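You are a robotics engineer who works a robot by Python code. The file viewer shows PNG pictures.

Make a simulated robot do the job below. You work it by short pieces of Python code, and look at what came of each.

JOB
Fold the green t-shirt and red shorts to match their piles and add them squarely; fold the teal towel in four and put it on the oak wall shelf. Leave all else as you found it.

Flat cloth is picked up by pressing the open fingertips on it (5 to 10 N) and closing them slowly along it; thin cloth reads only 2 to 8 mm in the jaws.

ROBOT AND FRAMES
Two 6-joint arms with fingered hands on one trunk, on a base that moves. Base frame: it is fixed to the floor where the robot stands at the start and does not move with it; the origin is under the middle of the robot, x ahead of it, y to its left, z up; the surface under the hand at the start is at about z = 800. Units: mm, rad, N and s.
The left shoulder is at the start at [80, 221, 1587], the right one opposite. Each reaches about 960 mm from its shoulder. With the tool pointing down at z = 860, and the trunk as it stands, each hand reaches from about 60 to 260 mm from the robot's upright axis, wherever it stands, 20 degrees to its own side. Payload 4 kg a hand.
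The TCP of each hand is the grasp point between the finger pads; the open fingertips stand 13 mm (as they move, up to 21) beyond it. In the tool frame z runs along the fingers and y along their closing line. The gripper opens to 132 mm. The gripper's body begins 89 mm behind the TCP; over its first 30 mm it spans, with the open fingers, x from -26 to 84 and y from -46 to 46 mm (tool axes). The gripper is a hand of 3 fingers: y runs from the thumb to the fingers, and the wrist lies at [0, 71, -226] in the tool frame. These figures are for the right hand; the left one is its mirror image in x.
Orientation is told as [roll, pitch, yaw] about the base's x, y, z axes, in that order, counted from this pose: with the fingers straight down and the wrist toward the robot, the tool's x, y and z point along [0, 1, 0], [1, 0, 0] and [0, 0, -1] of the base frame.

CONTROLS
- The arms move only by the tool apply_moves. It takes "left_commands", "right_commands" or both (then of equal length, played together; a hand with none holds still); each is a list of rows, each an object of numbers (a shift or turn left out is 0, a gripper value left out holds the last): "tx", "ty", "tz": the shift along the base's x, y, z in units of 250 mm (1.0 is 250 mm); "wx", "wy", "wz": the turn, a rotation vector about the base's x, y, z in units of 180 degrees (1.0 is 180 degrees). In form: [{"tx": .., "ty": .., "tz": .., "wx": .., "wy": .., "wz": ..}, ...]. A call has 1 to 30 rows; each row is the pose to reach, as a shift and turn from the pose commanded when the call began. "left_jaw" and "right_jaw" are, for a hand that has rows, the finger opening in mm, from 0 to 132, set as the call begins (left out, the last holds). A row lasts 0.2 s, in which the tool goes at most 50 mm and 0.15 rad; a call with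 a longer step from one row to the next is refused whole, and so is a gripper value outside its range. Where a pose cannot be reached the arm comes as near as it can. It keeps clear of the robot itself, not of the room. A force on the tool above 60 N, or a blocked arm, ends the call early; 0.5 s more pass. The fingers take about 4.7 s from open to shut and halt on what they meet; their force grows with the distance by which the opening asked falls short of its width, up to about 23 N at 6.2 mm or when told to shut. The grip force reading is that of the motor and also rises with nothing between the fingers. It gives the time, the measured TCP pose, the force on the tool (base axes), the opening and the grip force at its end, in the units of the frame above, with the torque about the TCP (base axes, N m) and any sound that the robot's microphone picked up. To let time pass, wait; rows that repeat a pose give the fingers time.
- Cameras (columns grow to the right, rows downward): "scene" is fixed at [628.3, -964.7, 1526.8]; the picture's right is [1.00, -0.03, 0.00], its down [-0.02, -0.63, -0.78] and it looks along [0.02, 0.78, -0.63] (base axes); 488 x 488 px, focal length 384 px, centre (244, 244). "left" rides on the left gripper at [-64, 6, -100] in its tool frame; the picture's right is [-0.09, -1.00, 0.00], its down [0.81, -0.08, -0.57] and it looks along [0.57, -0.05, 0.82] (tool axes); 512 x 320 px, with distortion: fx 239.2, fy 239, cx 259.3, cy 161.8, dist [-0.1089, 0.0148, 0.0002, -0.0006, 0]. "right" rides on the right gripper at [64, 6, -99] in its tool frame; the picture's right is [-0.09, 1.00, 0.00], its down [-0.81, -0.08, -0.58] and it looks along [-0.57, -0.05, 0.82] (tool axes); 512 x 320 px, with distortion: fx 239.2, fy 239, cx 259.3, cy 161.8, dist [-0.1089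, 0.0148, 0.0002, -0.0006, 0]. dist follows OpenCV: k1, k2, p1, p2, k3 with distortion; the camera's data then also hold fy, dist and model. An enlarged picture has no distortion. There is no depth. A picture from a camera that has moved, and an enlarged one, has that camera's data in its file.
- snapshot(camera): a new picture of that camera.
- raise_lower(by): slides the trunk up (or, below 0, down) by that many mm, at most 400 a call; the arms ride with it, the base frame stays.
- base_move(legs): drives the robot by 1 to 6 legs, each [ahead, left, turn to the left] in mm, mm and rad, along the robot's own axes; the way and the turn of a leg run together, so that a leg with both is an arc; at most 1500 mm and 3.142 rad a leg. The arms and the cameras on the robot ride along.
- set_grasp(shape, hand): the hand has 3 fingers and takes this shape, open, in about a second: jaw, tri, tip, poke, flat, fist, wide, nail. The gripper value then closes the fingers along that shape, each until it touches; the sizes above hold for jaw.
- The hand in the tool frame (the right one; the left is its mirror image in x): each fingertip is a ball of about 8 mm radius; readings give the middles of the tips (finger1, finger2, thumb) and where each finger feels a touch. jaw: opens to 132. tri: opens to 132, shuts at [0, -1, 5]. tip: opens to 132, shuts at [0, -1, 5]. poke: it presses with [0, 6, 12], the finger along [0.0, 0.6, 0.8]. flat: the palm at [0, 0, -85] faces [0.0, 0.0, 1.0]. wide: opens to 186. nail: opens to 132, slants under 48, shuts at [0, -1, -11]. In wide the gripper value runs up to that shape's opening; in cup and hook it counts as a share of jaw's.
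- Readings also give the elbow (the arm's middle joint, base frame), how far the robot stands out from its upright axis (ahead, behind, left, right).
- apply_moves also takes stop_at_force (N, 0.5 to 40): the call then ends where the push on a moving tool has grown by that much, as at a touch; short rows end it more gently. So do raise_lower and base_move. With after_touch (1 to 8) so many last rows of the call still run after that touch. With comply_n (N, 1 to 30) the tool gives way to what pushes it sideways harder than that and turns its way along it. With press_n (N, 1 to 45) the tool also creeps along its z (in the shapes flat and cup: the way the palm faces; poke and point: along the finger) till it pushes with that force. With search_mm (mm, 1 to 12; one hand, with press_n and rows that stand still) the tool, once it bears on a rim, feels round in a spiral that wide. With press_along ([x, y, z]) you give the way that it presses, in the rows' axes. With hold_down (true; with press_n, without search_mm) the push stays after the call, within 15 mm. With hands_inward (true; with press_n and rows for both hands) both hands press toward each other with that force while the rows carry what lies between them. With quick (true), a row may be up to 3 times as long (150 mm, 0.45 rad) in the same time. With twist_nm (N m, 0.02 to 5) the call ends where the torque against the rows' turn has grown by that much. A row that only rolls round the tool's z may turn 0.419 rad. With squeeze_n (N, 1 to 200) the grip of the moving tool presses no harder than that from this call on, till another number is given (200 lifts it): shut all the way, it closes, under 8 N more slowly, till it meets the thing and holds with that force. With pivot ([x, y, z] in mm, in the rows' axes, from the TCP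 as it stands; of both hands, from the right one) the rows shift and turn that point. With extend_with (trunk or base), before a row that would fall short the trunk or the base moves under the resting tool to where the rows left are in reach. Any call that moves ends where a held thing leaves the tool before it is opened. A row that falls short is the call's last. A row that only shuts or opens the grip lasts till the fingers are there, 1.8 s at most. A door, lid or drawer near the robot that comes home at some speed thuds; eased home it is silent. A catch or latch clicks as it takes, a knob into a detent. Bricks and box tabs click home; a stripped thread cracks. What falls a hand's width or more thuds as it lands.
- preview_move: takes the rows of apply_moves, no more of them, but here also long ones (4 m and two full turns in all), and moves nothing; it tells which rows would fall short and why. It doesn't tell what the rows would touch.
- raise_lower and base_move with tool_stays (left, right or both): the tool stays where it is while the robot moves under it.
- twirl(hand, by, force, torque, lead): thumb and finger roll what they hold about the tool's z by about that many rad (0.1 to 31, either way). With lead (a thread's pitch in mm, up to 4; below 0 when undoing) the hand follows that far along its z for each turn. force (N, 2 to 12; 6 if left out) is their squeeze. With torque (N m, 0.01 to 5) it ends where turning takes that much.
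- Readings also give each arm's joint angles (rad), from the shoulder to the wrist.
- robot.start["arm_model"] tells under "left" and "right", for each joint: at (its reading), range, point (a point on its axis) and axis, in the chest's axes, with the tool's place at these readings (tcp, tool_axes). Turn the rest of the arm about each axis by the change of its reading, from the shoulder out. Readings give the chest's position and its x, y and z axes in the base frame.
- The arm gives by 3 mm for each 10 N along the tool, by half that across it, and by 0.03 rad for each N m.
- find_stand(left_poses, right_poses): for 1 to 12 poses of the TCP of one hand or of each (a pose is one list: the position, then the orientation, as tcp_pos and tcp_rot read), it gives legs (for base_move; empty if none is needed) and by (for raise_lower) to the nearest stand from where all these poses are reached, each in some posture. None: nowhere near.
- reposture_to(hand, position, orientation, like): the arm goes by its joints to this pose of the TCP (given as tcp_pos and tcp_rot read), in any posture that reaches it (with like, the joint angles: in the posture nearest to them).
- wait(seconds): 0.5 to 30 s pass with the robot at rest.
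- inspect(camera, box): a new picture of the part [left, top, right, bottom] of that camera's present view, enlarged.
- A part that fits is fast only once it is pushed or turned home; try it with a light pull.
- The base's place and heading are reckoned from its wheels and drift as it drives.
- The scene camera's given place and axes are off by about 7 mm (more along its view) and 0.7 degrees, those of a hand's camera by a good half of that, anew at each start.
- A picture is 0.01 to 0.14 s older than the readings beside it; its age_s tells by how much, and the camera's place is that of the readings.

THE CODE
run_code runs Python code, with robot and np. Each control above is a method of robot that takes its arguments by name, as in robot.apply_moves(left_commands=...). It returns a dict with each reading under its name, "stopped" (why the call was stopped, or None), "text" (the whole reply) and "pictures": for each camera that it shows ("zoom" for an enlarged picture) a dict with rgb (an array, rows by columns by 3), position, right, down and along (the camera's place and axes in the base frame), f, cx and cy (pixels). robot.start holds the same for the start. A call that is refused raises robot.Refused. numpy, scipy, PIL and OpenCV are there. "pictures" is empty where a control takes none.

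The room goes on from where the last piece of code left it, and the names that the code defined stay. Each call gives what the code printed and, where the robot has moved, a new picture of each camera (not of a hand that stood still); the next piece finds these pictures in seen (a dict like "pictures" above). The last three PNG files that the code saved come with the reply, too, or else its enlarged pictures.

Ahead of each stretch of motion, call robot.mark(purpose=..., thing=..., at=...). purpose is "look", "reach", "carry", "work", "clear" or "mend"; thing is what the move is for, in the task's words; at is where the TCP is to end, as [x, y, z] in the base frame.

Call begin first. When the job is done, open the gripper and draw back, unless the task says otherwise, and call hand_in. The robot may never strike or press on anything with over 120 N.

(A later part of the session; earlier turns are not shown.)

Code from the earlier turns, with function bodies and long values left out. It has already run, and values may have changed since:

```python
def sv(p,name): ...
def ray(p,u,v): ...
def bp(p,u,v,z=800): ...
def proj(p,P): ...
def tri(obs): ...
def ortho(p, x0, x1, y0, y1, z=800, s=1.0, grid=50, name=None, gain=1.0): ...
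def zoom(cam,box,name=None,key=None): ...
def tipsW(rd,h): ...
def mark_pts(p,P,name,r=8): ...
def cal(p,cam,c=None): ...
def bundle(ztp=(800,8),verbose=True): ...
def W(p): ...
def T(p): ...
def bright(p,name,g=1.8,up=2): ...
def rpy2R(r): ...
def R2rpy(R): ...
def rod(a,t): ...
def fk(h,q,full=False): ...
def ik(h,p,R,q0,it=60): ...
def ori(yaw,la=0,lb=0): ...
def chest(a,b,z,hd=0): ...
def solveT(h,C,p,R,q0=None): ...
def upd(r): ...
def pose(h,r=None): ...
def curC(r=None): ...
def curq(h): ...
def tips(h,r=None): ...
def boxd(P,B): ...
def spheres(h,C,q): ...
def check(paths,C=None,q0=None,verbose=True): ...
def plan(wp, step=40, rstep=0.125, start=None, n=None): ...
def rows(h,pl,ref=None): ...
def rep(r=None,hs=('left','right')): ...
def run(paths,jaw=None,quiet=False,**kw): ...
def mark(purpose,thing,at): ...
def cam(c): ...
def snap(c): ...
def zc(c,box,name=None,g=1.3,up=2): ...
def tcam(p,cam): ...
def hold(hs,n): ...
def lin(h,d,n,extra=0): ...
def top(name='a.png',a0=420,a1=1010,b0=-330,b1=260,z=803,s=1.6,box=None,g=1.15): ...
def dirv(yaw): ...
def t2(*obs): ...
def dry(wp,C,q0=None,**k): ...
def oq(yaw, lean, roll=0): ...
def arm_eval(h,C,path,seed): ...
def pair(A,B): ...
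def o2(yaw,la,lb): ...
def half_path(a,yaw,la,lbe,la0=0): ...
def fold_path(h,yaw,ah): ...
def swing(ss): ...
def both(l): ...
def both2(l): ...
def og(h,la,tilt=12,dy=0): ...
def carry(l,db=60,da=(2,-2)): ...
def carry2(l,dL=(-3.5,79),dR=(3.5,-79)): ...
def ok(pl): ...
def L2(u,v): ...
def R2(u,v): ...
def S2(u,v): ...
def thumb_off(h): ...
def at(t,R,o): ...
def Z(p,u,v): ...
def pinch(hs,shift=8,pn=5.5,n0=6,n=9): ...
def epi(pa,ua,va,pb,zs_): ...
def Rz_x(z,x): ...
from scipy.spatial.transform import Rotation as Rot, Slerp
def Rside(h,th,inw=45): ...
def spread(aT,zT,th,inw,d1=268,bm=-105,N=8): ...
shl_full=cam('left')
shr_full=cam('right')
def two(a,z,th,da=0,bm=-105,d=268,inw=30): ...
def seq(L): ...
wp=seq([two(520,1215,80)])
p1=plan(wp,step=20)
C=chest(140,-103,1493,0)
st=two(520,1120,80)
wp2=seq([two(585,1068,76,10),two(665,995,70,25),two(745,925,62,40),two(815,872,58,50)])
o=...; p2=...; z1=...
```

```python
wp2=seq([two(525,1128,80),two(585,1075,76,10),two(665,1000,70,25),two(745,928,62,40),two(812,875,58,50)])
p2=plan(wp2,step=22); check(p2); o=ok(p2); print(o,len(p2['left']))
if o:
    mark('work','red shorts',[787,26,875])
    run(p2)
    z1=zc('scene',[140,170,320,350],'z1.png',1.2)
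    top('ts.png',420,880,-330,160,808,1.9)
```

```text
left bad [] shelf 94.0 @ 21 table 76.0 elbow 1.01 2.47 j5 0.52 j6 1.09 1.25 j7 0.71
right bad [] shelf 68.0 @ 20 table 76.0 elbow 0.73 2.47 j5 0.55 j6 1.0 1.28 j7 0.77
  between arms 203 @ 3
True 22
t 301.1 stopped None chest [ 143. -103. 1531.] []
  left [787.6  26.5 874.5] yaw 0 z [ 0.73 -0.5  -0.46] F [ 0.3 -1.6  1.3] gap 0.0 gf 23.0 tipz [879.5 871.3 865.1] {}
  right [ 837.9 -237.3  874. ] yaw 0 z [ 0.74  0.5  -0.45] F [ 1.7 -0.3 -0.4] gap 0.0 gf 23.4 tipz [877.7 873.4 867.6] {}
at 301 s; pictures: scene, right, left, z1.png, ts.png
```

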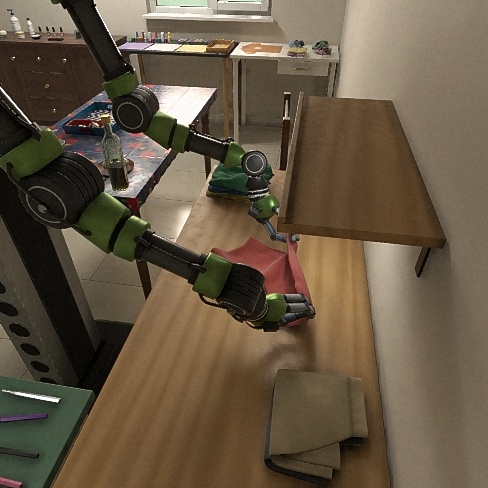

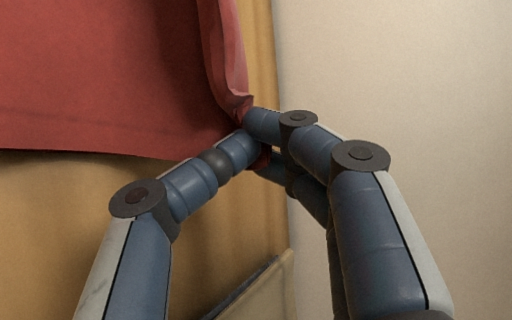

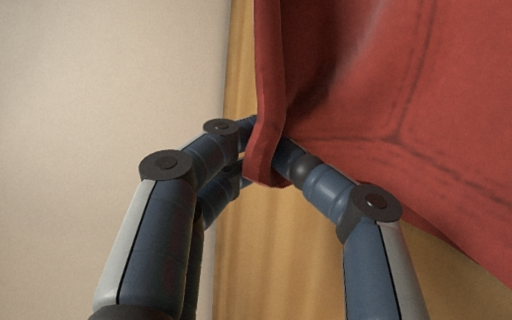

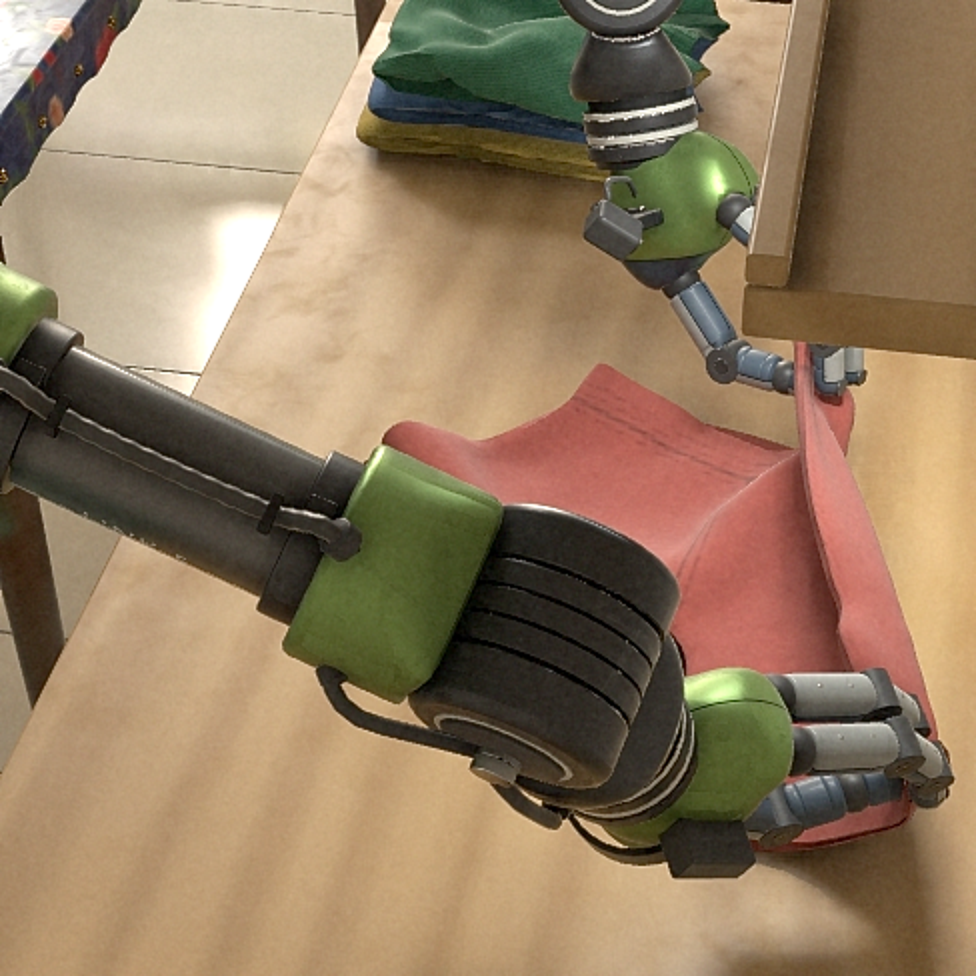

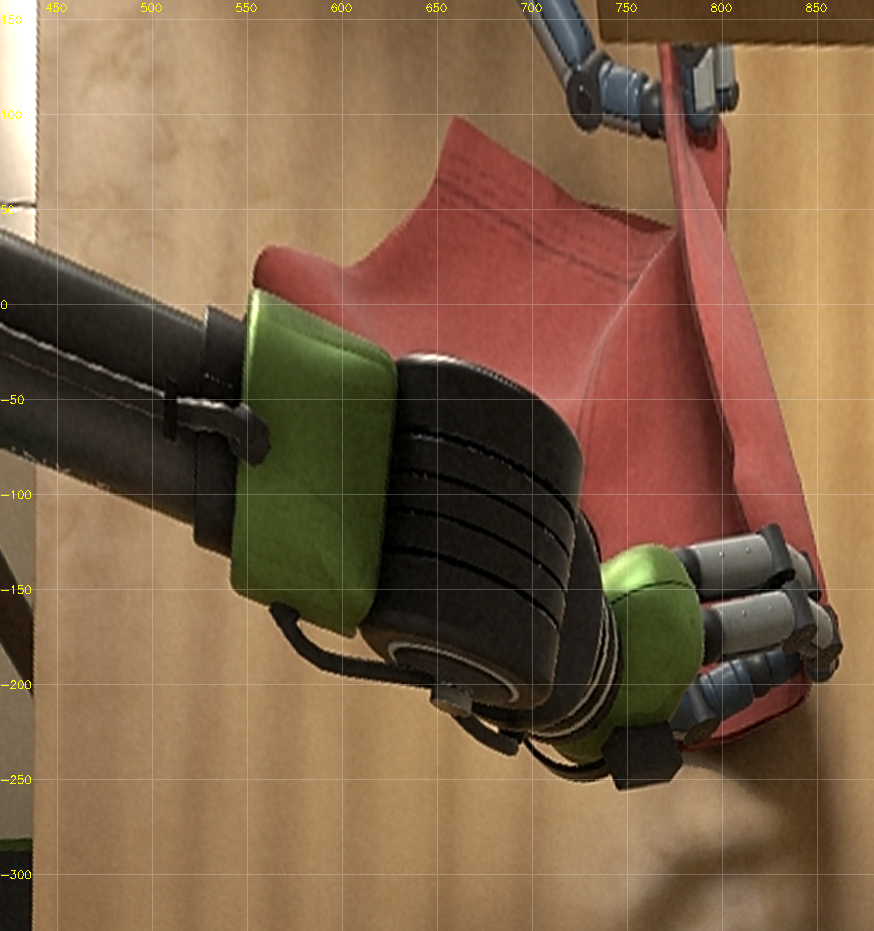

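```python
for zc_ in (1431,1391,1351):
    C=chest(143,-103,zc_,0)
    wp={'left':[(np.array([812,27,850.]),Rside('left',55,30)),(np.array([832,28,835.]),Rside('left',52,30))],'right':[(np.array([866,-236,846.]),Rside('right',48,30)),(np.array([886,-234,824.]),Rside('right',38,25))]}
    p1=plan(wp,step=12); print(zc_); check(p1,C)
```

```text
1431
left bad [] shelf 90.0 @ 7 table 45.0 elbow 1.07 1.41 j5 0.41 j6 1.34 1.38 j7 0.5
right bad [] shelf 57.0 @ 7 table 54.0 elbow 0.32 1.19 j5 0.42 j6 1.25 1.37 j7 0.51
  between arms 199 @ 7
1391
left bad [] shelf 90.0 @ 7 table 45.0 elbow 1.23 1.53 j5 0.4 j6 1.46 1.49 j7 0.45
right bad [] shelf 64.0 @ 2 table 54.0 elbow 0.71 1.32 j5 0.41 j6 1.46 1.51 j7 0.46
  between arms 199 @ 7
1351
left bad [] shelf 90.0 @ 7 table 45.0 elbow 1.35 1.64 j5 0.4 j6 1.57 1.6 j7 0.4
right bad [] shelf 64.0 @ 2 table 54.0 elbow 0.9 1.43 j5 0.41 j6 1.56 1.63 j7 0.42
  between arms 199 @ 7
at 301 s; pictures: none, as the robot has not moved
```

```python
mark('work','red shorts',[886,-234,824])
r=robot.raise_lower(by=-130,tool_stays='both'); upd(r); rep()
p1=plan(wp,step=12); check(p1); o=ok(p1); print(o)
if o:
    run(p1)
    z1=zc('scene',[160,190,340,370],'z1.png',1.2)
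```

```text
t 303.6 stopped None chest [ 143. -103. 1402.] []
  left [788.5  26.5 874.8] yaw 0 z [ 0.73 -0.5  -0.46] F [ 0.2 -0.8  0.9] gap 0.0 gf 23.3 tipz [879.8 871.6 865.4] {}
  right [ 838.5 -237.6  874.5] yaw 0 z [ 0.74  0.5  -0.46] F [1.9 0.1 0.4] gap 0.0 gf 23.4 tipz [878.1 873.9 868.1] {}
left bad [] shelf 90.0 @ 7 table 45.0 elbow 1.18 1.49 j5 0.4 j6 1.42 1.46 j7 0.46
right bad [] shelf 64.0 @ 2 table 54.0 elbow 0.66 1.29 j5 0.41 j6 1.43 1.47 j7 0.47
  between arms 199 @ 7
True
t 306.7 stopped None chest [ 143. -103. 1403.] []
  left [830.2  28.4 834.8] yaw 0 z [ 0.68 -0.5  -0.53] F [ 0.8 -1.   1. ] gap 0.0 gf 23.0 tipz [839.6 830.4 825.6] {}
  right [ 886.2 -233.4  822.9] yaw 0 z [ 0.56  0.42 -0.71] F [1.  0.4 0.3] gap 0.0 gf 22.9 tipz [825.4 817.8 818.4] {}
at 307 s; pictures: scene, right, left, z1.png
```

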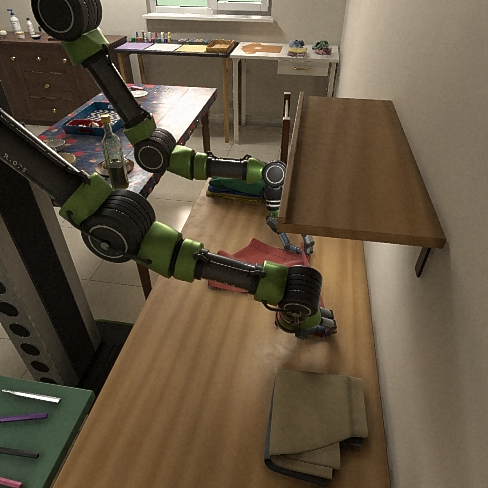

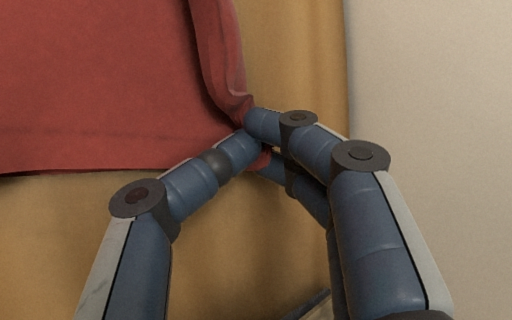

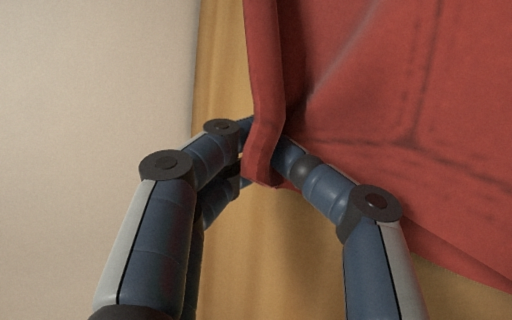

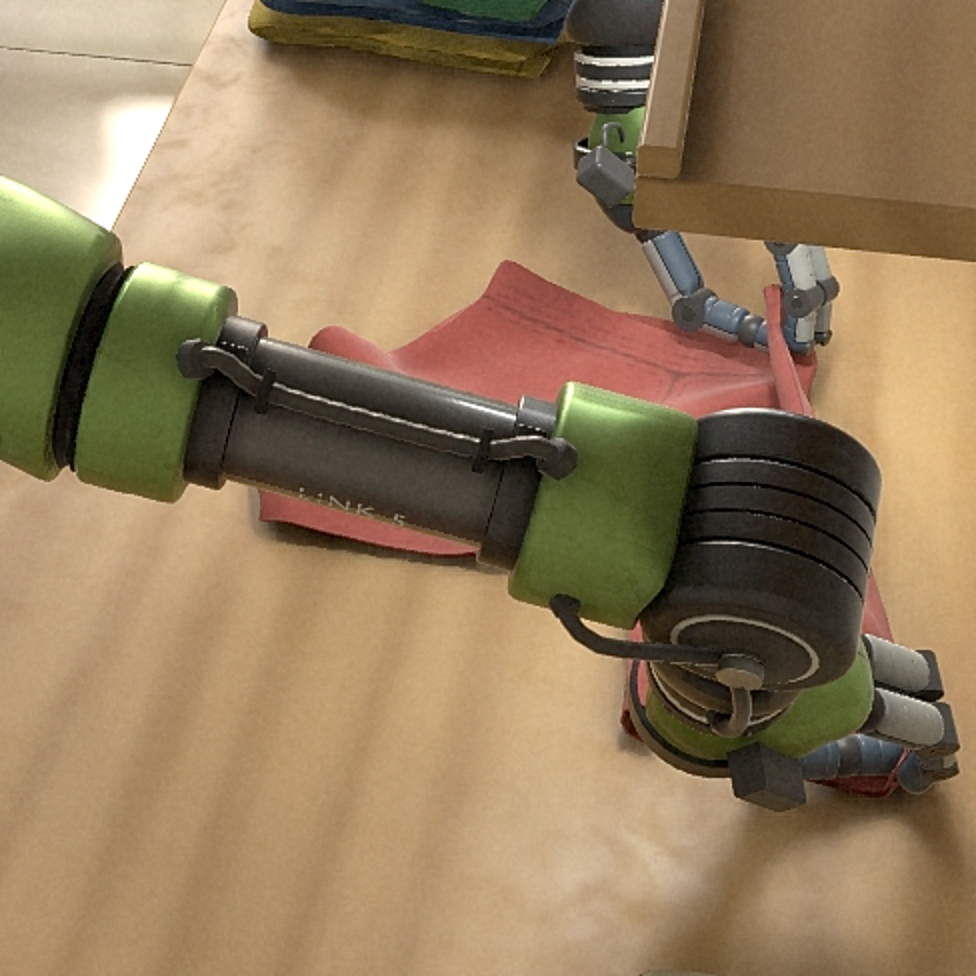

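```python
p,R=pose('right')
mark('clear','red shorts',[850,-270,880])
run({'right':[(p+np.array([1,0,1.3])*min(i+1,5),R) for i in range(5)]},jaw={'right':26},quiet=True)
p,R=pose('right')
wp={'right':[(p+np.array([-10,-18,30.]),R),(np.array([760,-290,900.]),ori(-35,35,18)),(np.array([610,-250,930.]),ori(-110,28,8))]}
p1=plan(wp,step=35); check(p1); o=ok(p1); print(o,len(p1['right']))
if o:
    mark('reach','red shorts near hem corner',[610,-250,930])
    run(p1,jaw={'right':29})
    z1=zc('scene',[180,200,340,360],'z1.png',1.2)
    top('ts.png',480,940,-300,160,808,1.9)
```

```text
right bad [] shelf 11.0 @ 4 table 79.0 elbow 0.81 2.19 j5 0.94 j6 1.28 1.9 j7 1.69
  between arms 213 @ 0
True 20
t 313.4 stopped None chest [ 142. -103. 1403.] []
  right [ 609.7 -250.   930.5] yaw -107 z [ 0.47  0.13 -0.87] F [ 0.9 -0.   0.2] gap 28.4 gf 0.1 tipz [924.3 914.8 934. ] {}
at 313 s; pictures: scene, right, z1.png, ts.png
```

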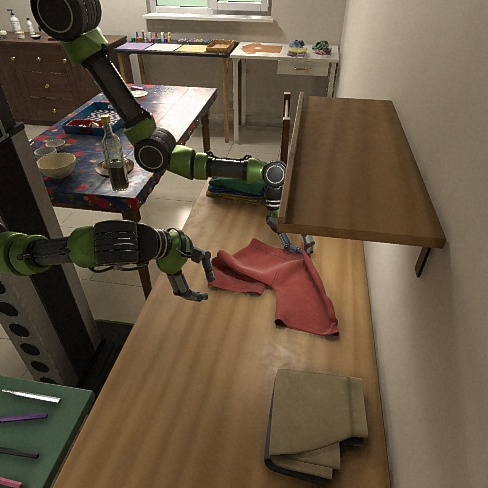

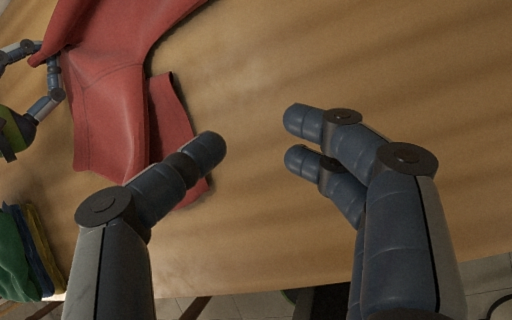

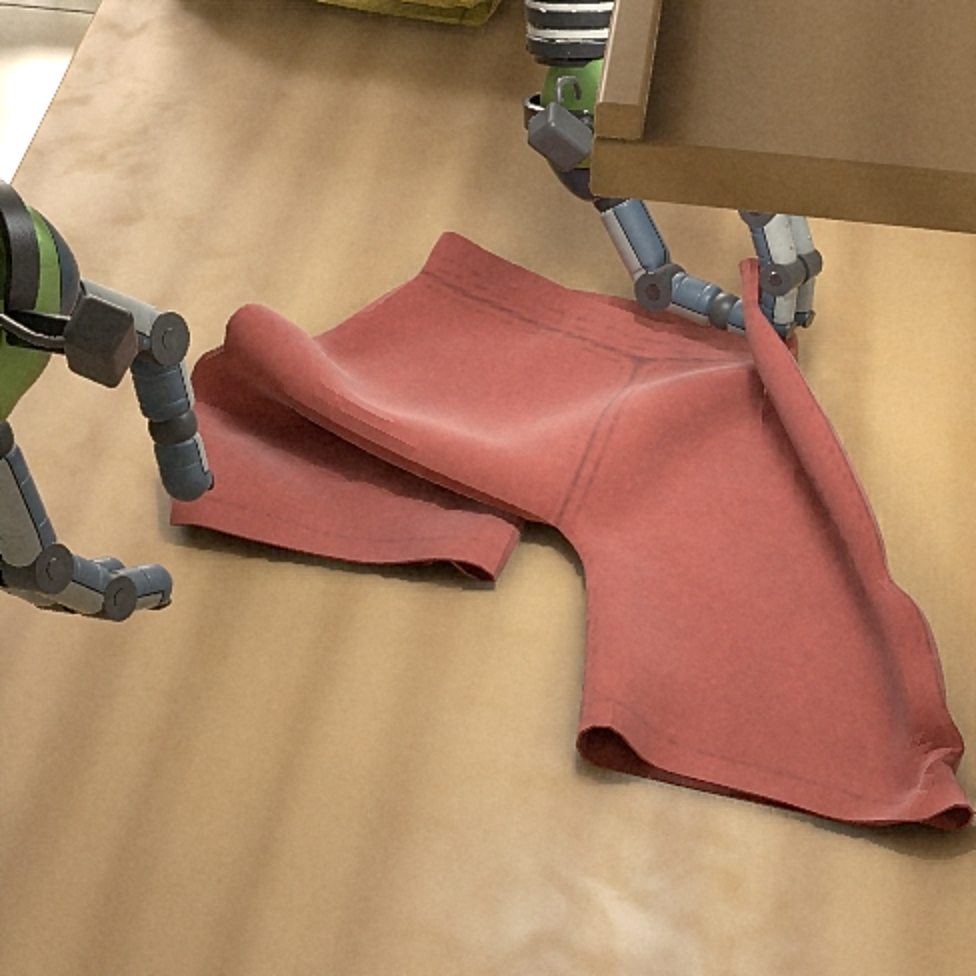

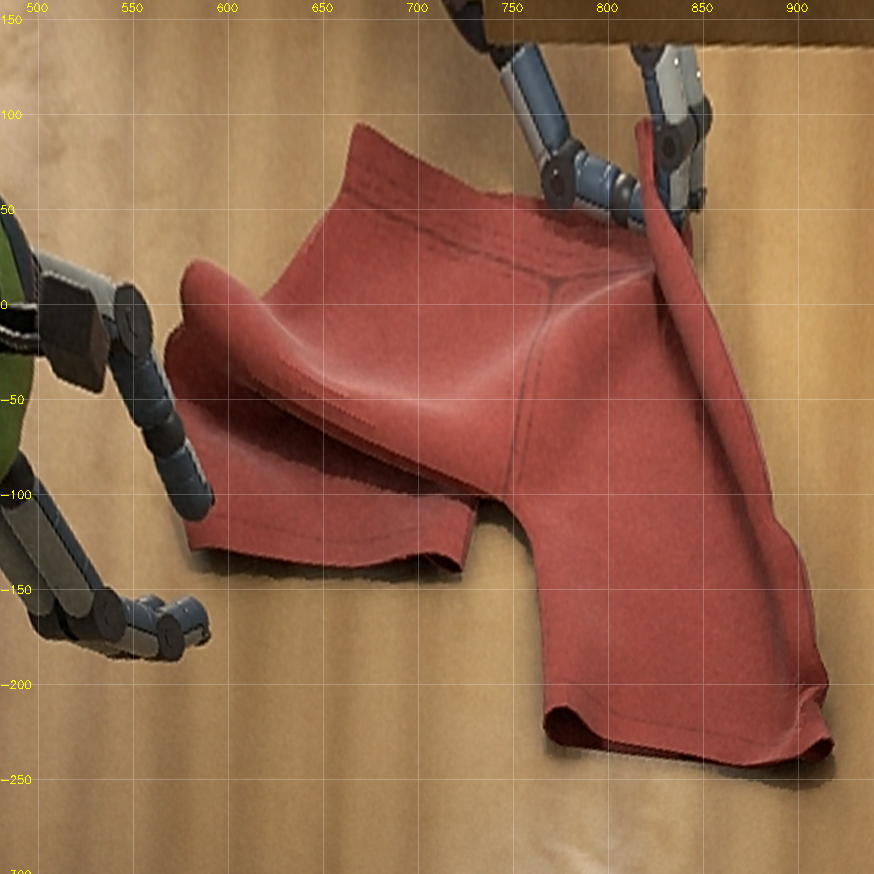

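```python
def safe(pl,C=None,q0=None,ms=25):
    import io,contextlib,re
    b=io.StringIO()
    with contextlib.redirect_stdout(b):
        check(pl,C,q0) if C is not None else check(pl)
    s=b.getvalue(); print(s,end='')
    sh=[float(x) for x in re.findall(r'shelf (-?[\d.]+)',s)]; ba=[float(x) for x in re.findall(r'between arms (-?[\d.]+)',s)]
    good=min(sh)>=ms and (not ba or min(ba)>=45)
    o=ok(pl) if C is None else True
    print('SAFE' if good and o else 'NOT SAFE',len(next(iter(pl.values()))))
    return good and o
zr=zc('right',[90,40,270,230],'zr.png',1.4)
print([np.round(bp(cam('right'),u,v,805)).tolist() for u,v in ((172,71),(208,186),(194,135))])
Rg=ori(-98,14,4)
wp={'right':[(np.array([622,-160,870.]),ori(-100,20,5)),(np.array([628,-132,826.]),Rg)]}
p1=plan(wp,step=22); safe(p1)
```

```text
[[724.0, -136.0, 805.0], [584.0, -126.0, 805.0], [646.0, -134.0, 805.0]]
right bad [] shelf 163.0 @ 0 table 84.0 elbow 1.77 2.17 j5 0.85 j6 1.21 1.27 j7 1.84
  between arms 135 @ 8
SAFE 9
at 313 s; pictures: scene, zr.png
```

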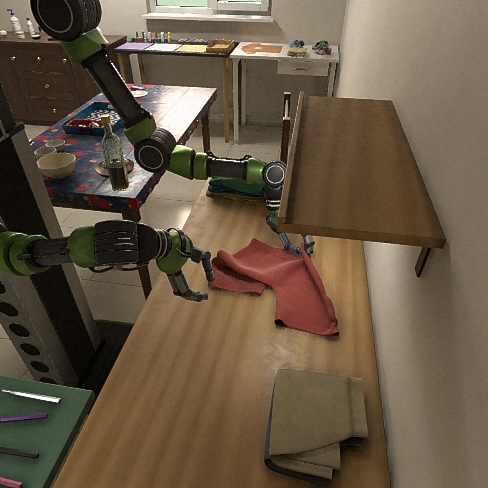

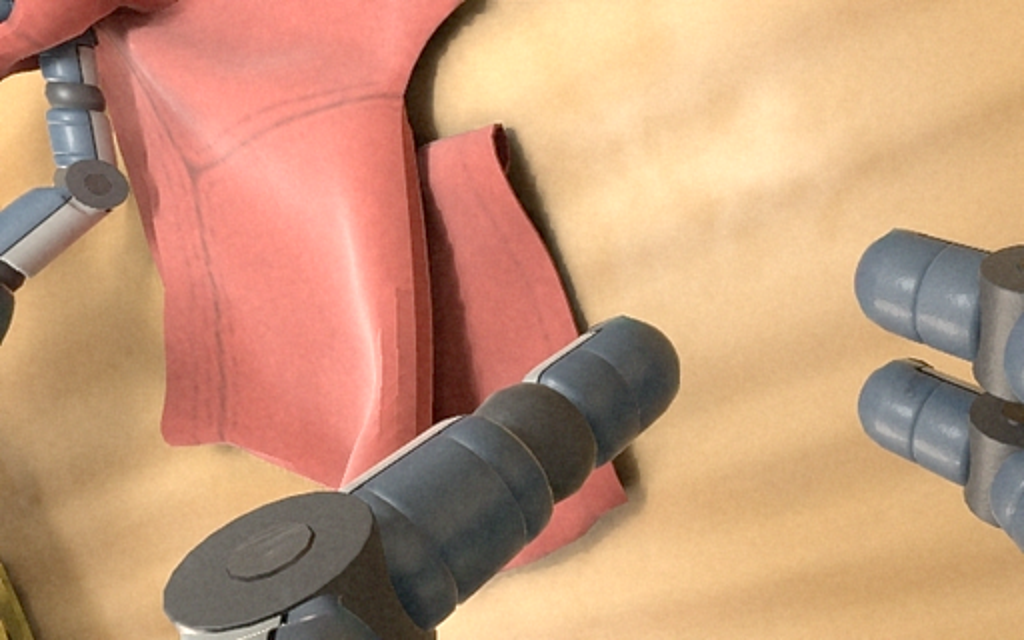

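```python
wp={'right':[(np.array([622,-158,870.]),ori(-100,20,5)),(np.array([628,-131,824.]),Rg)]}
p1=plan(wp,step=20)
mark('reach','red shorts near hem',[628,-131,817])
run(p1,quiet=True)
pinch(['right'],shift=7)
zr=zc('right',[100,30,350,260],'zr.png',1.5)
```

```text
t 320.7 stopped None chest [ 142. -103. 1402.] []
  right [ 629.6 -124.8  816.2] yaw -97 z [ 0.24  0.07 -0.97] F [ 0.9 -0.4  1. ] gap 0.0 gf 23.4 tipz [814.1 809.7 813.6] {}
right tips tool [[12.2, 0.8, 5.0], [-11.9, 1.5, 3.7], [-0.1, -0.4, 2.7]]
at 321 s; pictures: scene, right, zr.png
```

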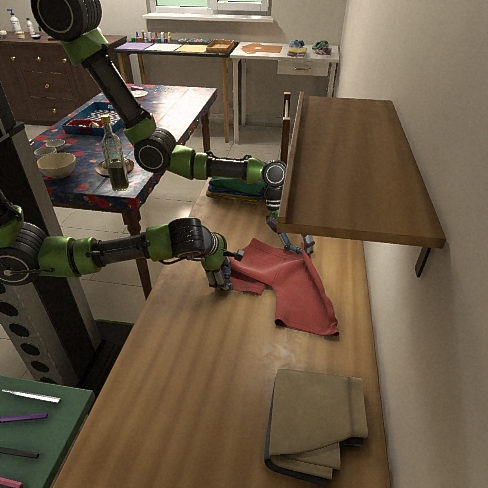

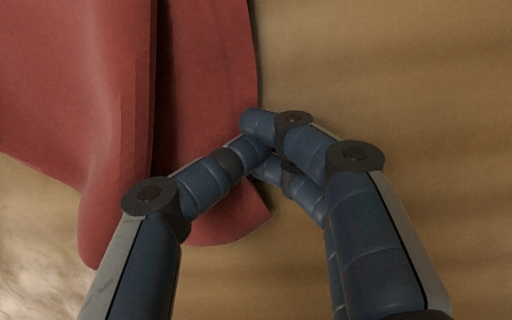

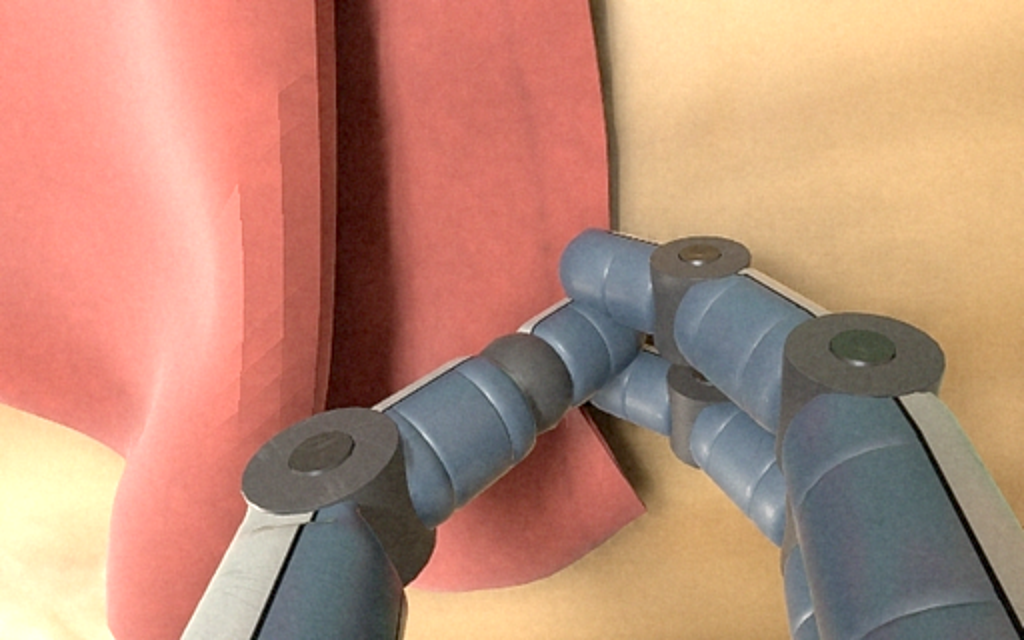

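```python
mark('mend','red shorts near hem',[598,-185,815])
Rg=ori(-100,4,2)
wp={'right':[(np.array([630,-124,828.]),ori(-98,10,3)),(np.array([634,-110,826.]),Rg),(np.array([634,-109,818.]),Rg)]}
run(plan(wp,step=10),quiet=True)
run(hold(['right'],5),press_n=4,press_along=[0,0,-1])
p,R=pose('right')
wp={'right':[(p+np.array([-33,-68,0.]),R)]}
run(plan(wp,step=8),press_n=4,press_along=[0,0,-1])
top('ts.png',480,940,-300,160,808,1.9)
zr=zc('right',[20,0,350,260],'zr.png',1.5)
```

```text
t 323.4 stopped None chest [ 142. -103. 1403.] []
  right [ 633.9 -108.6  816.7] yaw -100 z [ 0.08  0.03 -1.  ] F [ 0.8 -0.8  2.5] gap 0.0 gf 23.6 tipz [813.5 811.4 813.9] {}
t 326.1 stopped None chest [ 142. -103. 1403.] []
  right [ 601.2 -175.6  815.9] yaw -100 z [ 0.08  0.03 -1.  ] F [1.3 1.3 3.5] gap 0.0 gf 23.0 tipz [812.7 810.6 813.1] {}
at 326 s; pictures: scene, right, ts.png, zr.png
```

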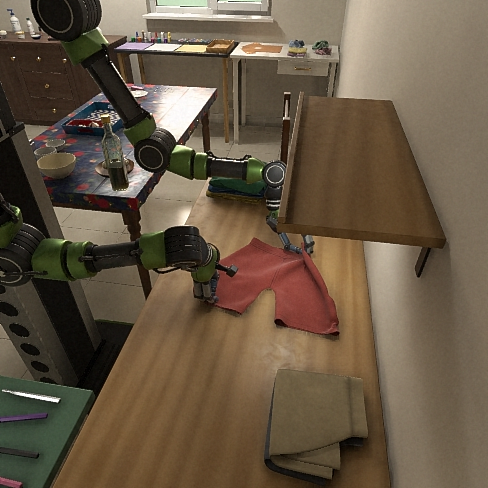

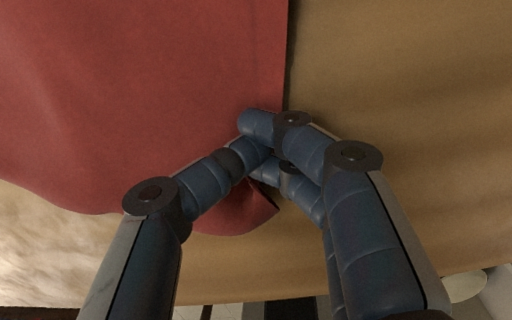

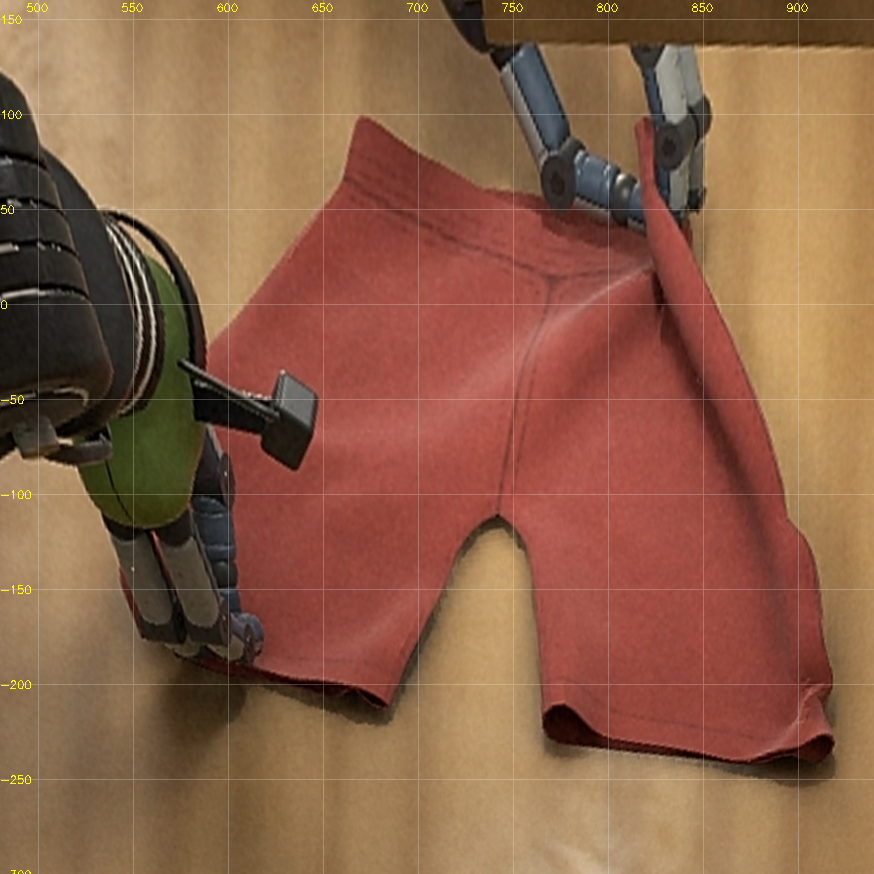

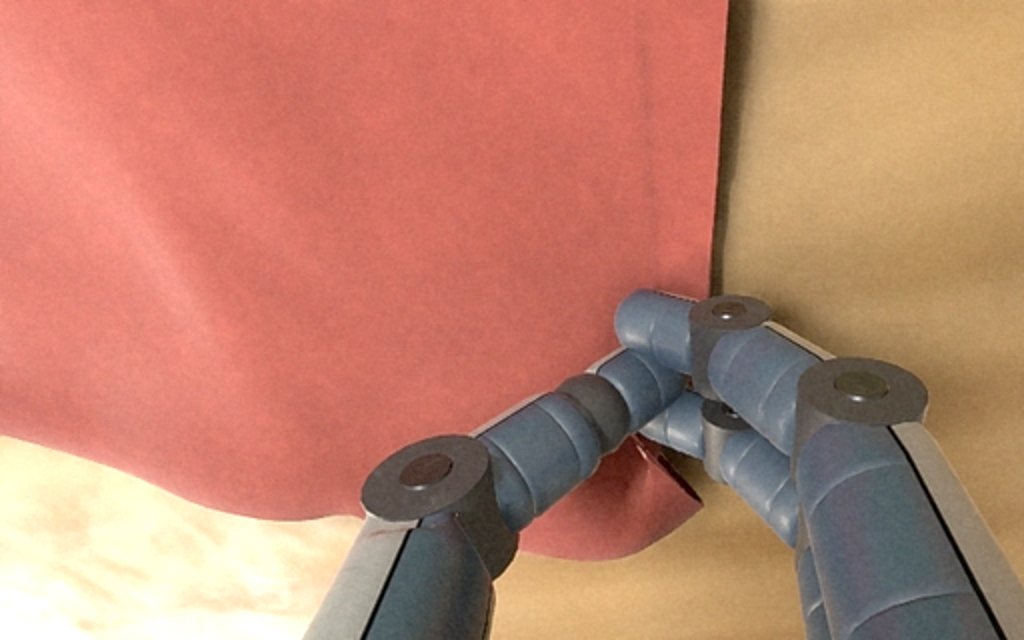

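```python
def tipz(R,gap,h='right'):
    s=gap/2
    T_=np.array([[12,8+s,5],[-12,8+s,5],[0,-9-s,4.]])
    return np.round((R@T_.T)[2],1)
def Ry(yaw,roll,tilt=0):
    y=np.array([np.cos(np.radians(yaw)),np.sin(np.radians(yaw)),0]); z=np.array([0,0,-1.]); x=np.cross(y,z)
    R=np.stack([x,y,z],1)
    return R@Rot.from_euler('y',roll,degrees=True).as_matrix()@Rot.from_euler('x',tilt,degrees=True).as_matrix()
for roll,tilt in ((25,-4),(32,-6)):
    Rg=Ry(-48,roll,tilt); print(np.round(Rg[:,2],2),tipz(Rg,29))
    for zc_ in (1330,1300,1270):
        C=chest(142,-103,zc_,0)
        wp={'right':[(np.array([780,-250,865.]),ori(-48,30,15)),(np.array([895,-232,850.]),Rg),(np.array([905,-226,818.]),Rg)]}
        p1=plan(wp,step=25,start={'right':(np.array([700,-250,865.]),ori(-70,30,10))}); print(roll,zc_); check(p1,C)
```

```text
[ 0.36  0.23 -0.9 ] [ 2.  -8.2 -5.1]
25 1330
right bad [] shelf 30.0 @ 5 table 69.0 elbow 0.37 1.85 j5 0.85 j6 1.54 1.88 j7 1.13
  between arms 227 @ 1
25 1300
right bad [] shelf 30.0 @ 5 table 60.0 elbow 0.61 1.91 j5 0.86 j6 1.66 1.94 j7 1.2
  between arms 232 @ 1
25 1270
right bad [(3, np.float64(0.04)), (4, np.float64(0.02))] shelf 30.0 @ 5 table 33.0 elbow 0.75 1.96 j5 0.88 j6 1.74 1.96 j7 1.26
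  between arms 241 @ 1
[ 0.46  0.27 -0.84] [ 4.1 -8.6 -5.5]
32 1330
right bad [] shelf 35.0 @ 4 table 62.0 elbow 0.67 1.85 j5 0.85 j6 1.56 1.88 j7 1.13
  between arms 227 @ 1
32 1300
right bad [] shelf 35.0 @ 4 table 60.0 elbow 0.81 1.91 j5 0.86 j6 1.64 1.94 j7 1.2
  between arms 232 @ 1
32 1270
right bad [(3, np.float64(0.04))] shelf 35.0 @ 4 table 33.0 elbow 0.91 1.96 j5 0.88 j6 1.71 1.96 j7 1.26
  between arms 241 @ 1
at 326 s; pictures: none, as the robot has not moved
```

```python
p,R=pose('right')
mark('reach','red shorts far hem corner',[895,-232,850])
wp={'right':[(p+[0,0,25],R),(np.array([690,-235,935.]),ori(-75,30,10))]}
p1=plan(wp,step=30)
if safe(p1):
    run(p1,jaw=None,quiet=True)
    r=robot.raise_lower(by=-70,tool_stays='left'); upd(r); rep()
    Rg=Ry(-48,28,-1); print(tipz(Rg,29))
    wp={'right':[(np.array([790,-250,862.]),ori(-50,32,15)),(np.array([895,-234,850.]),Rg)]}
    p1=plan(wp,step=28)
    if safe(p1):
        run(p1,jaw={'right':30})
        zr=zc('right',[120,40,380,260],'zr.png',1.5)
        ortho(snap('right'),820,980,-300,-140,810,5,20,'or.png',1.5)
        top('ts.png',480,940,-300,160,808,1.9)
```

```text
right bad [] shelf 99.0 @ 7 table 93.0 elbow 1.82 2.0 j5 0.86 j6 1.42 1.65 j7 1.93
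  between arms 173 @ 0
SAFE 8
t 330.0 stopped None chest [ 142. -103. 1332.] []
  left [830.1  28.2 835.2] yaw 0 z [ 0.68 -0.5  -0.53] F [-0.2  0.2  0.6] gap 0.0 gf 23.3 tipz [840.  830.8 826. ] {}
  right [ 689.3 -235.9  864. ] yaw -75 z [ 0.49  0.16 -0.86] F [ 0.9 -0.2  0.4] gap 0.0 gf 3.0 tipz [866.4 854.8 862.4] {}
[ 1.6 -9.7 -3.9]
right bad [] shelf 39.0 @ 5 table 86.0 elbow 0.69 1.89 j5 0.86 j6 1.7 1.83 j7 1.21
  between arms 219 @ 0
SAFE 9
t 332.4 stopped None chest [ 143. -103. 1332.] []
  right [ 895.8 -234.2  849.1] yaw -48 z [ 0.36  0.31 -0.88] F [ 0.9 -0.3  0.2] gap 29.6 gf 0.0 tipz [850.5 838.9 845.4] {}
at 332 s; pictures: scene, right, zr.png, or.png, ts.png
```

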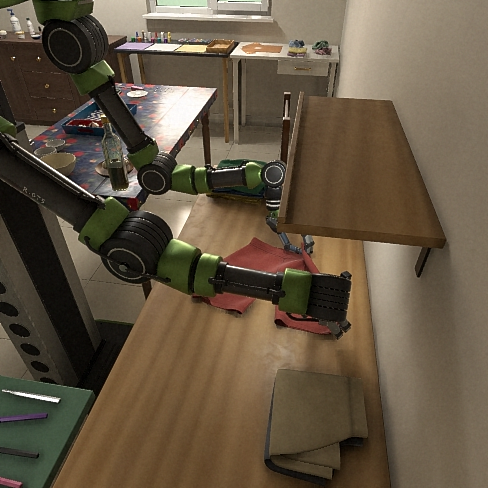

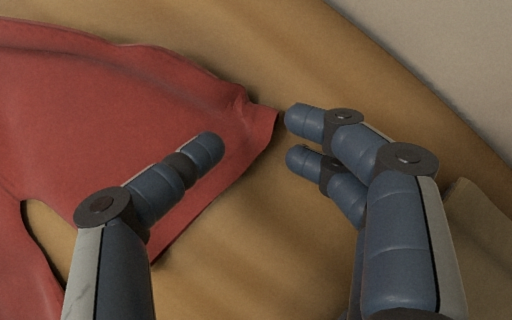

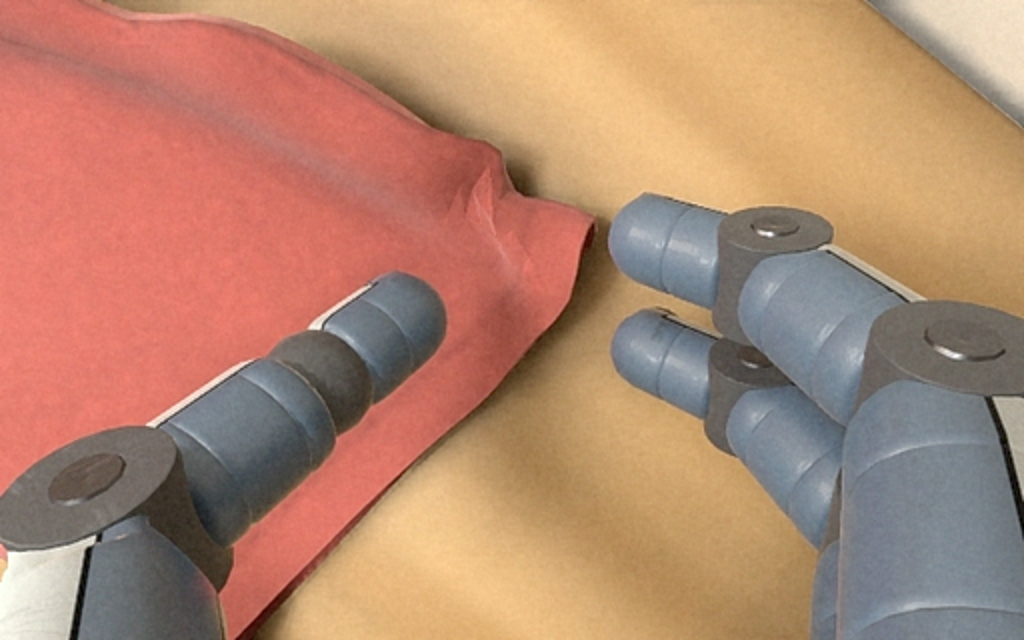

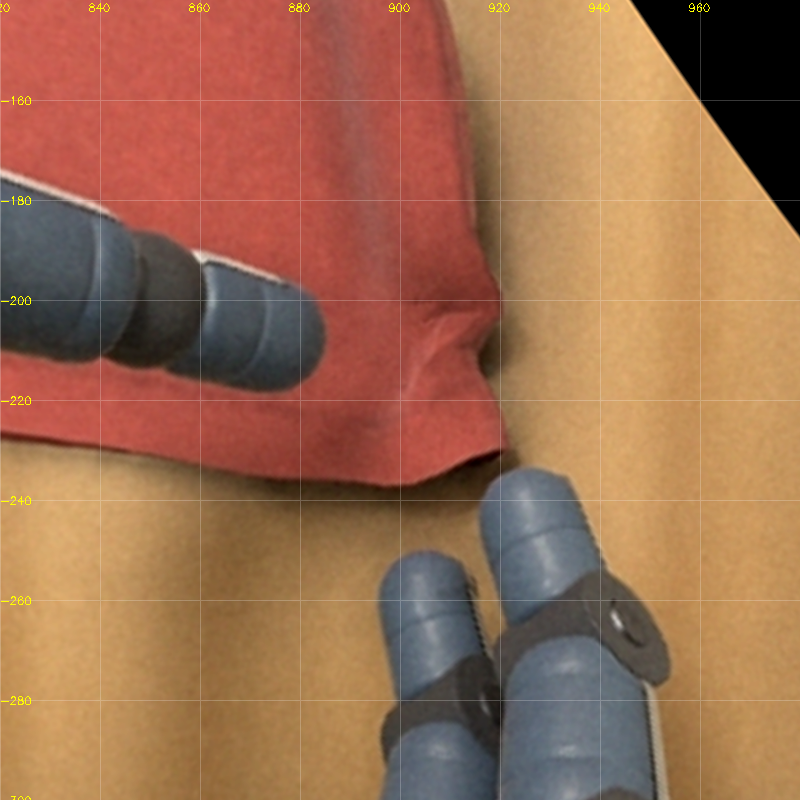

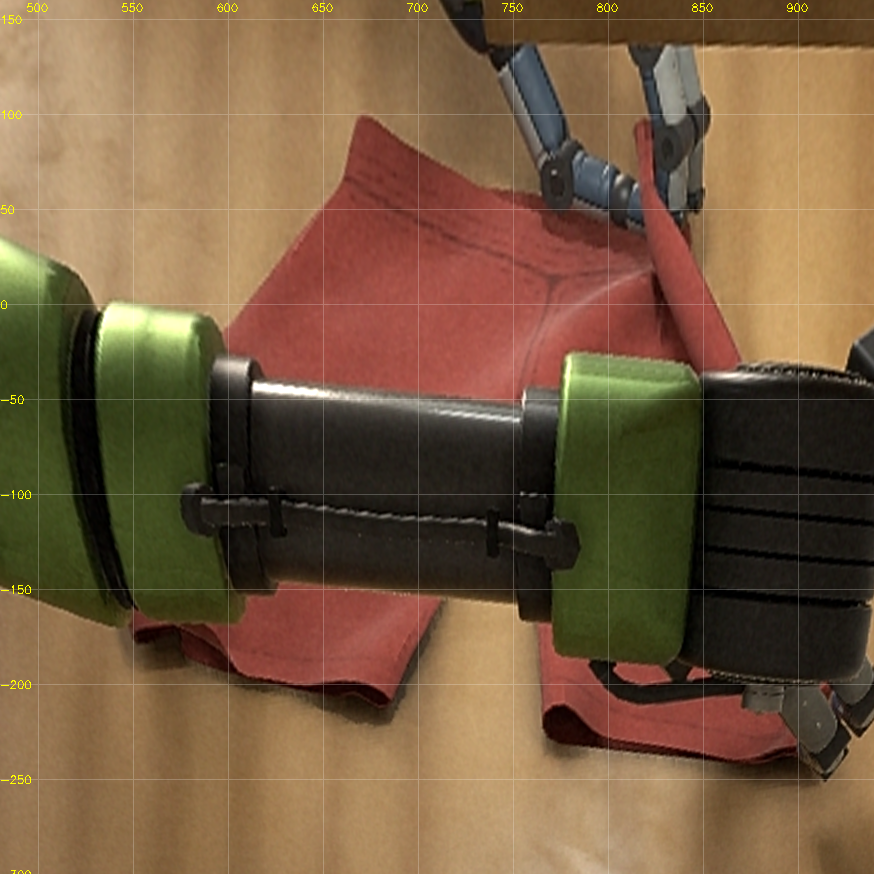

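```python
Rg=Ry(-48,28,-8); print(tipz(Rg,29),np.round(Rg[:,2],2))
wp={'right':[(np.array([906,-225,838.]),Rg),(np.array([908,-223,822.]),Rg)]}
p1=plan(wp,step=10)
if safe(p1):
    run(p1,quiet=True)
    pinch(['right'],shift=7)
    zr=zc('right',[120,40,380,260],'zr.png',1.5)
```

```text
[ 4.  -7.2 -6.4] [ 0.44  0.21 -0.87]
right bad [] shelf 48.0 @ 0 table 70.0 elbow 0.69 0.76 j5 0.78 j6 1.57 1.69 j7 0.69
  between arms 223 @ 4
SAFE 5
t 338.0 stopped None chest [ 143. -103. 1332.] []
  right [ 904.9 -217.8  819.5] yaw -52 z [ 0.44  0.2  -0.87] F [ 2.1 -1.4  4.3] gap 0.0 gf 22.6 tipz [820.5 810.2 815.2] {'right_touch': [None, [-14.3, 2.3, 13.0], None]}
right tips tool [[12.4, 5.9, 6.4], [-12.0, 3.7, 4.7], [0.3, -5.8, 4.3]]
at 338 s; pictures: scene, right, zr.png
```

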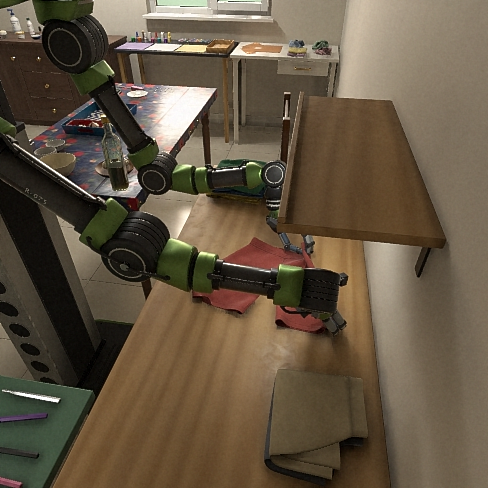

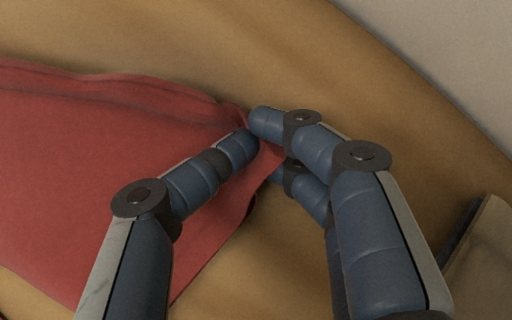

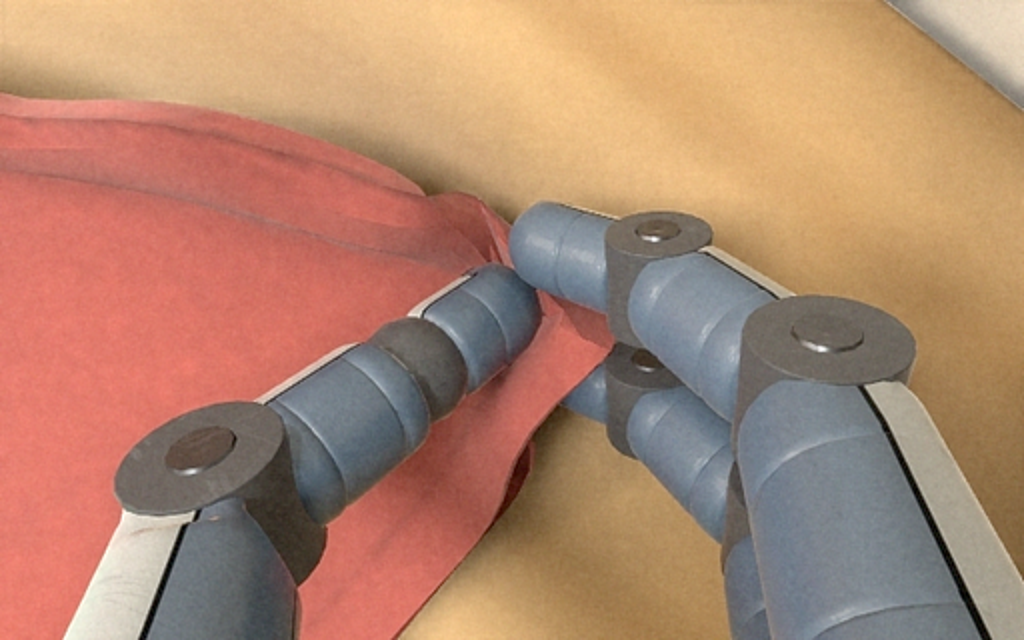

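```python
def Rzd(d): return Rot.from_euler('z',d,degrees=True).as_matrix()
def arc(h,p1,R1,hgt,ts,ease=1.0):
    p0,R0=pose(h); sl=Slerp([0,1],Rot.from_matrix([R0,R1])); out=[]
    for t in ts:
        s=(1-np.cos(np.pi*t))/2; p=p0+(np.array(p1,float)-p0)*s; p[2]+=hgt*np.sin(np.pi*t)
        out.append((p,sl(min(1,t*ease)).as_matrix()))
    return out
RLe=Rzd(-24)@Rside('left',52,30); RRe=Rside('right',56,28)
ts=np.linspace(0,1,13)[1:]
A={'left':arc('left',[684,70,832],RLe,48,ts,1.2),'right':arc('right',[563,-164,828],RRe,125,ts,1.8)}
print([round(float(np.linalg.norm(l[0]-r_[0]))) for l,r_ in zip(A['left'],A['right'])])
wp={h:A[h][:10] for h in A}
p1=plan(wp,step=25); safe(p1)
check(plan(A,step=25))
```

```text
[256, 254, 252, 250, 250, 250, 252, 255, 258, 261, 263, 263]
left bad [(15, np.float64(0.01)), (16, np.float64(0.02)), (17, np.float64(0.02)), (18, np.float64(0.02))] shelf 58.0 @ 6 table 49.0 elbow 1.41 1.73 j5 0.44 j6 1.64 1.96 j7 0.87
right bad [] shelf -14.0 @ 5 table 78.0 elbow 0.81 2.3 j5 0.7 j6 1.61 1.94 j7 0.65
  between arms 194 @ 7
NOT SAFE 19
left bad [(14, np.float64(0.01)), (15, np.float64(0.02)), (16, np.float64(0.02)), (17, np.float64(0.01))] shelf 58.0 @ 6 table 42.0 elbow 1.41 1.73 j5 0.44 j6 1.64 1.96 j7 0.91
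right bad [] shelf -14.0 @ 5 table 33.0 elbow 0.82 2.3 j5 0.7 j6 1.46 1.94 j7 0.65
  between arms 194 @ 7
at 338 s; pictures: scene
```

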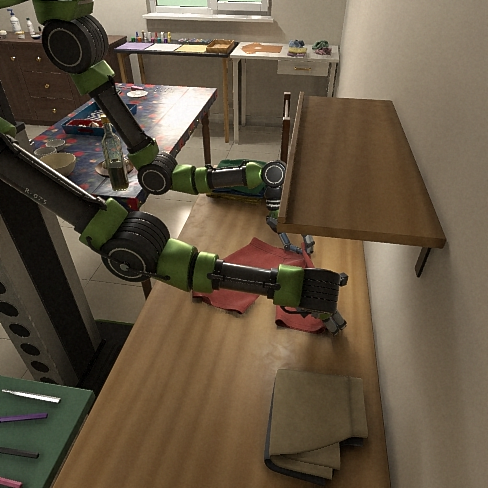

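```python
RLe=Rzd(-20)@Rside('left',58,30); RRe=Rside('right',58,28)
ts=np.linspace(0,1,13)[1:]
A={'left':arc('left',[684,70,834],RLe,46,ts,1.2),'right':arc('right',[563,-164,830],RRe,105,ts,1.0)}
sl=Slerp([0,0.33,0.6,1],Rot.from_matrix([pose('right')[1],Rzd(-8)@Rside('right',68,25),Rside('right',68,28),RRe]))
A['right']=[(p,sl(t).as_matrix()) for (p,_),t in zip(A['right'],ts)]
wp={h:A[h][:10] for h in A}
p1=plan(wp,step=25); s=safe(p1)
check(plan(A,step=25))
if s:
    mark('work','red shorts',[563,-164,830])
    run(p1)
    z1=zc('scene',[160,200,320,360],'z1.png',1.2)
    top('ts.png',480,880,-280,160,812,2.0)
```

```text
left bad [] shelf 68.0 @ 9 table 47.0 elbow 1.41 1.78 j5 0.48 j6 1.63 1.87 j7 0.86
right bad [] shelf 33.0 @ 5 table 71.0 elbow 0.81 2.27 j5 0.69 j6 1.46 1.63 j7 0.65
  between arms 165 @ 9
SAFE 23
left bad [] shelf 68.0 @ 9 table 35.0 elbow 1.41 1.78 j5 0.48 j6 1.63 1.87 j7 0.9
right bad [] shelf 33.0 @ 5 table 32.0 elbow 0.81 2.27 j5 0.69 j6 1.41 1.63 j7 0.65
  between arms 165 @ 9
t 343.4 stopped None chest [ 141. -103. 1332.] []
  left [693.9  67.5 857.2] yaw -20 z [ 0.52 -0.72 -0.46] F [ 0.9 -1.7  1.6] gap 0.0 gf 23.1 tipz [862.2 854.  847.8] {}
  right [ 584.9 -167.1  880.1] yaw 0 z [ 0.78  0.47 -0.41] F [ 2.8 -0.6  0.7] gap 0.0 gf 10.3 tipz [885.7 878.8 872.4] {}
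at 343 s; pictures: scene, right, left, z1.png, ts.png
```

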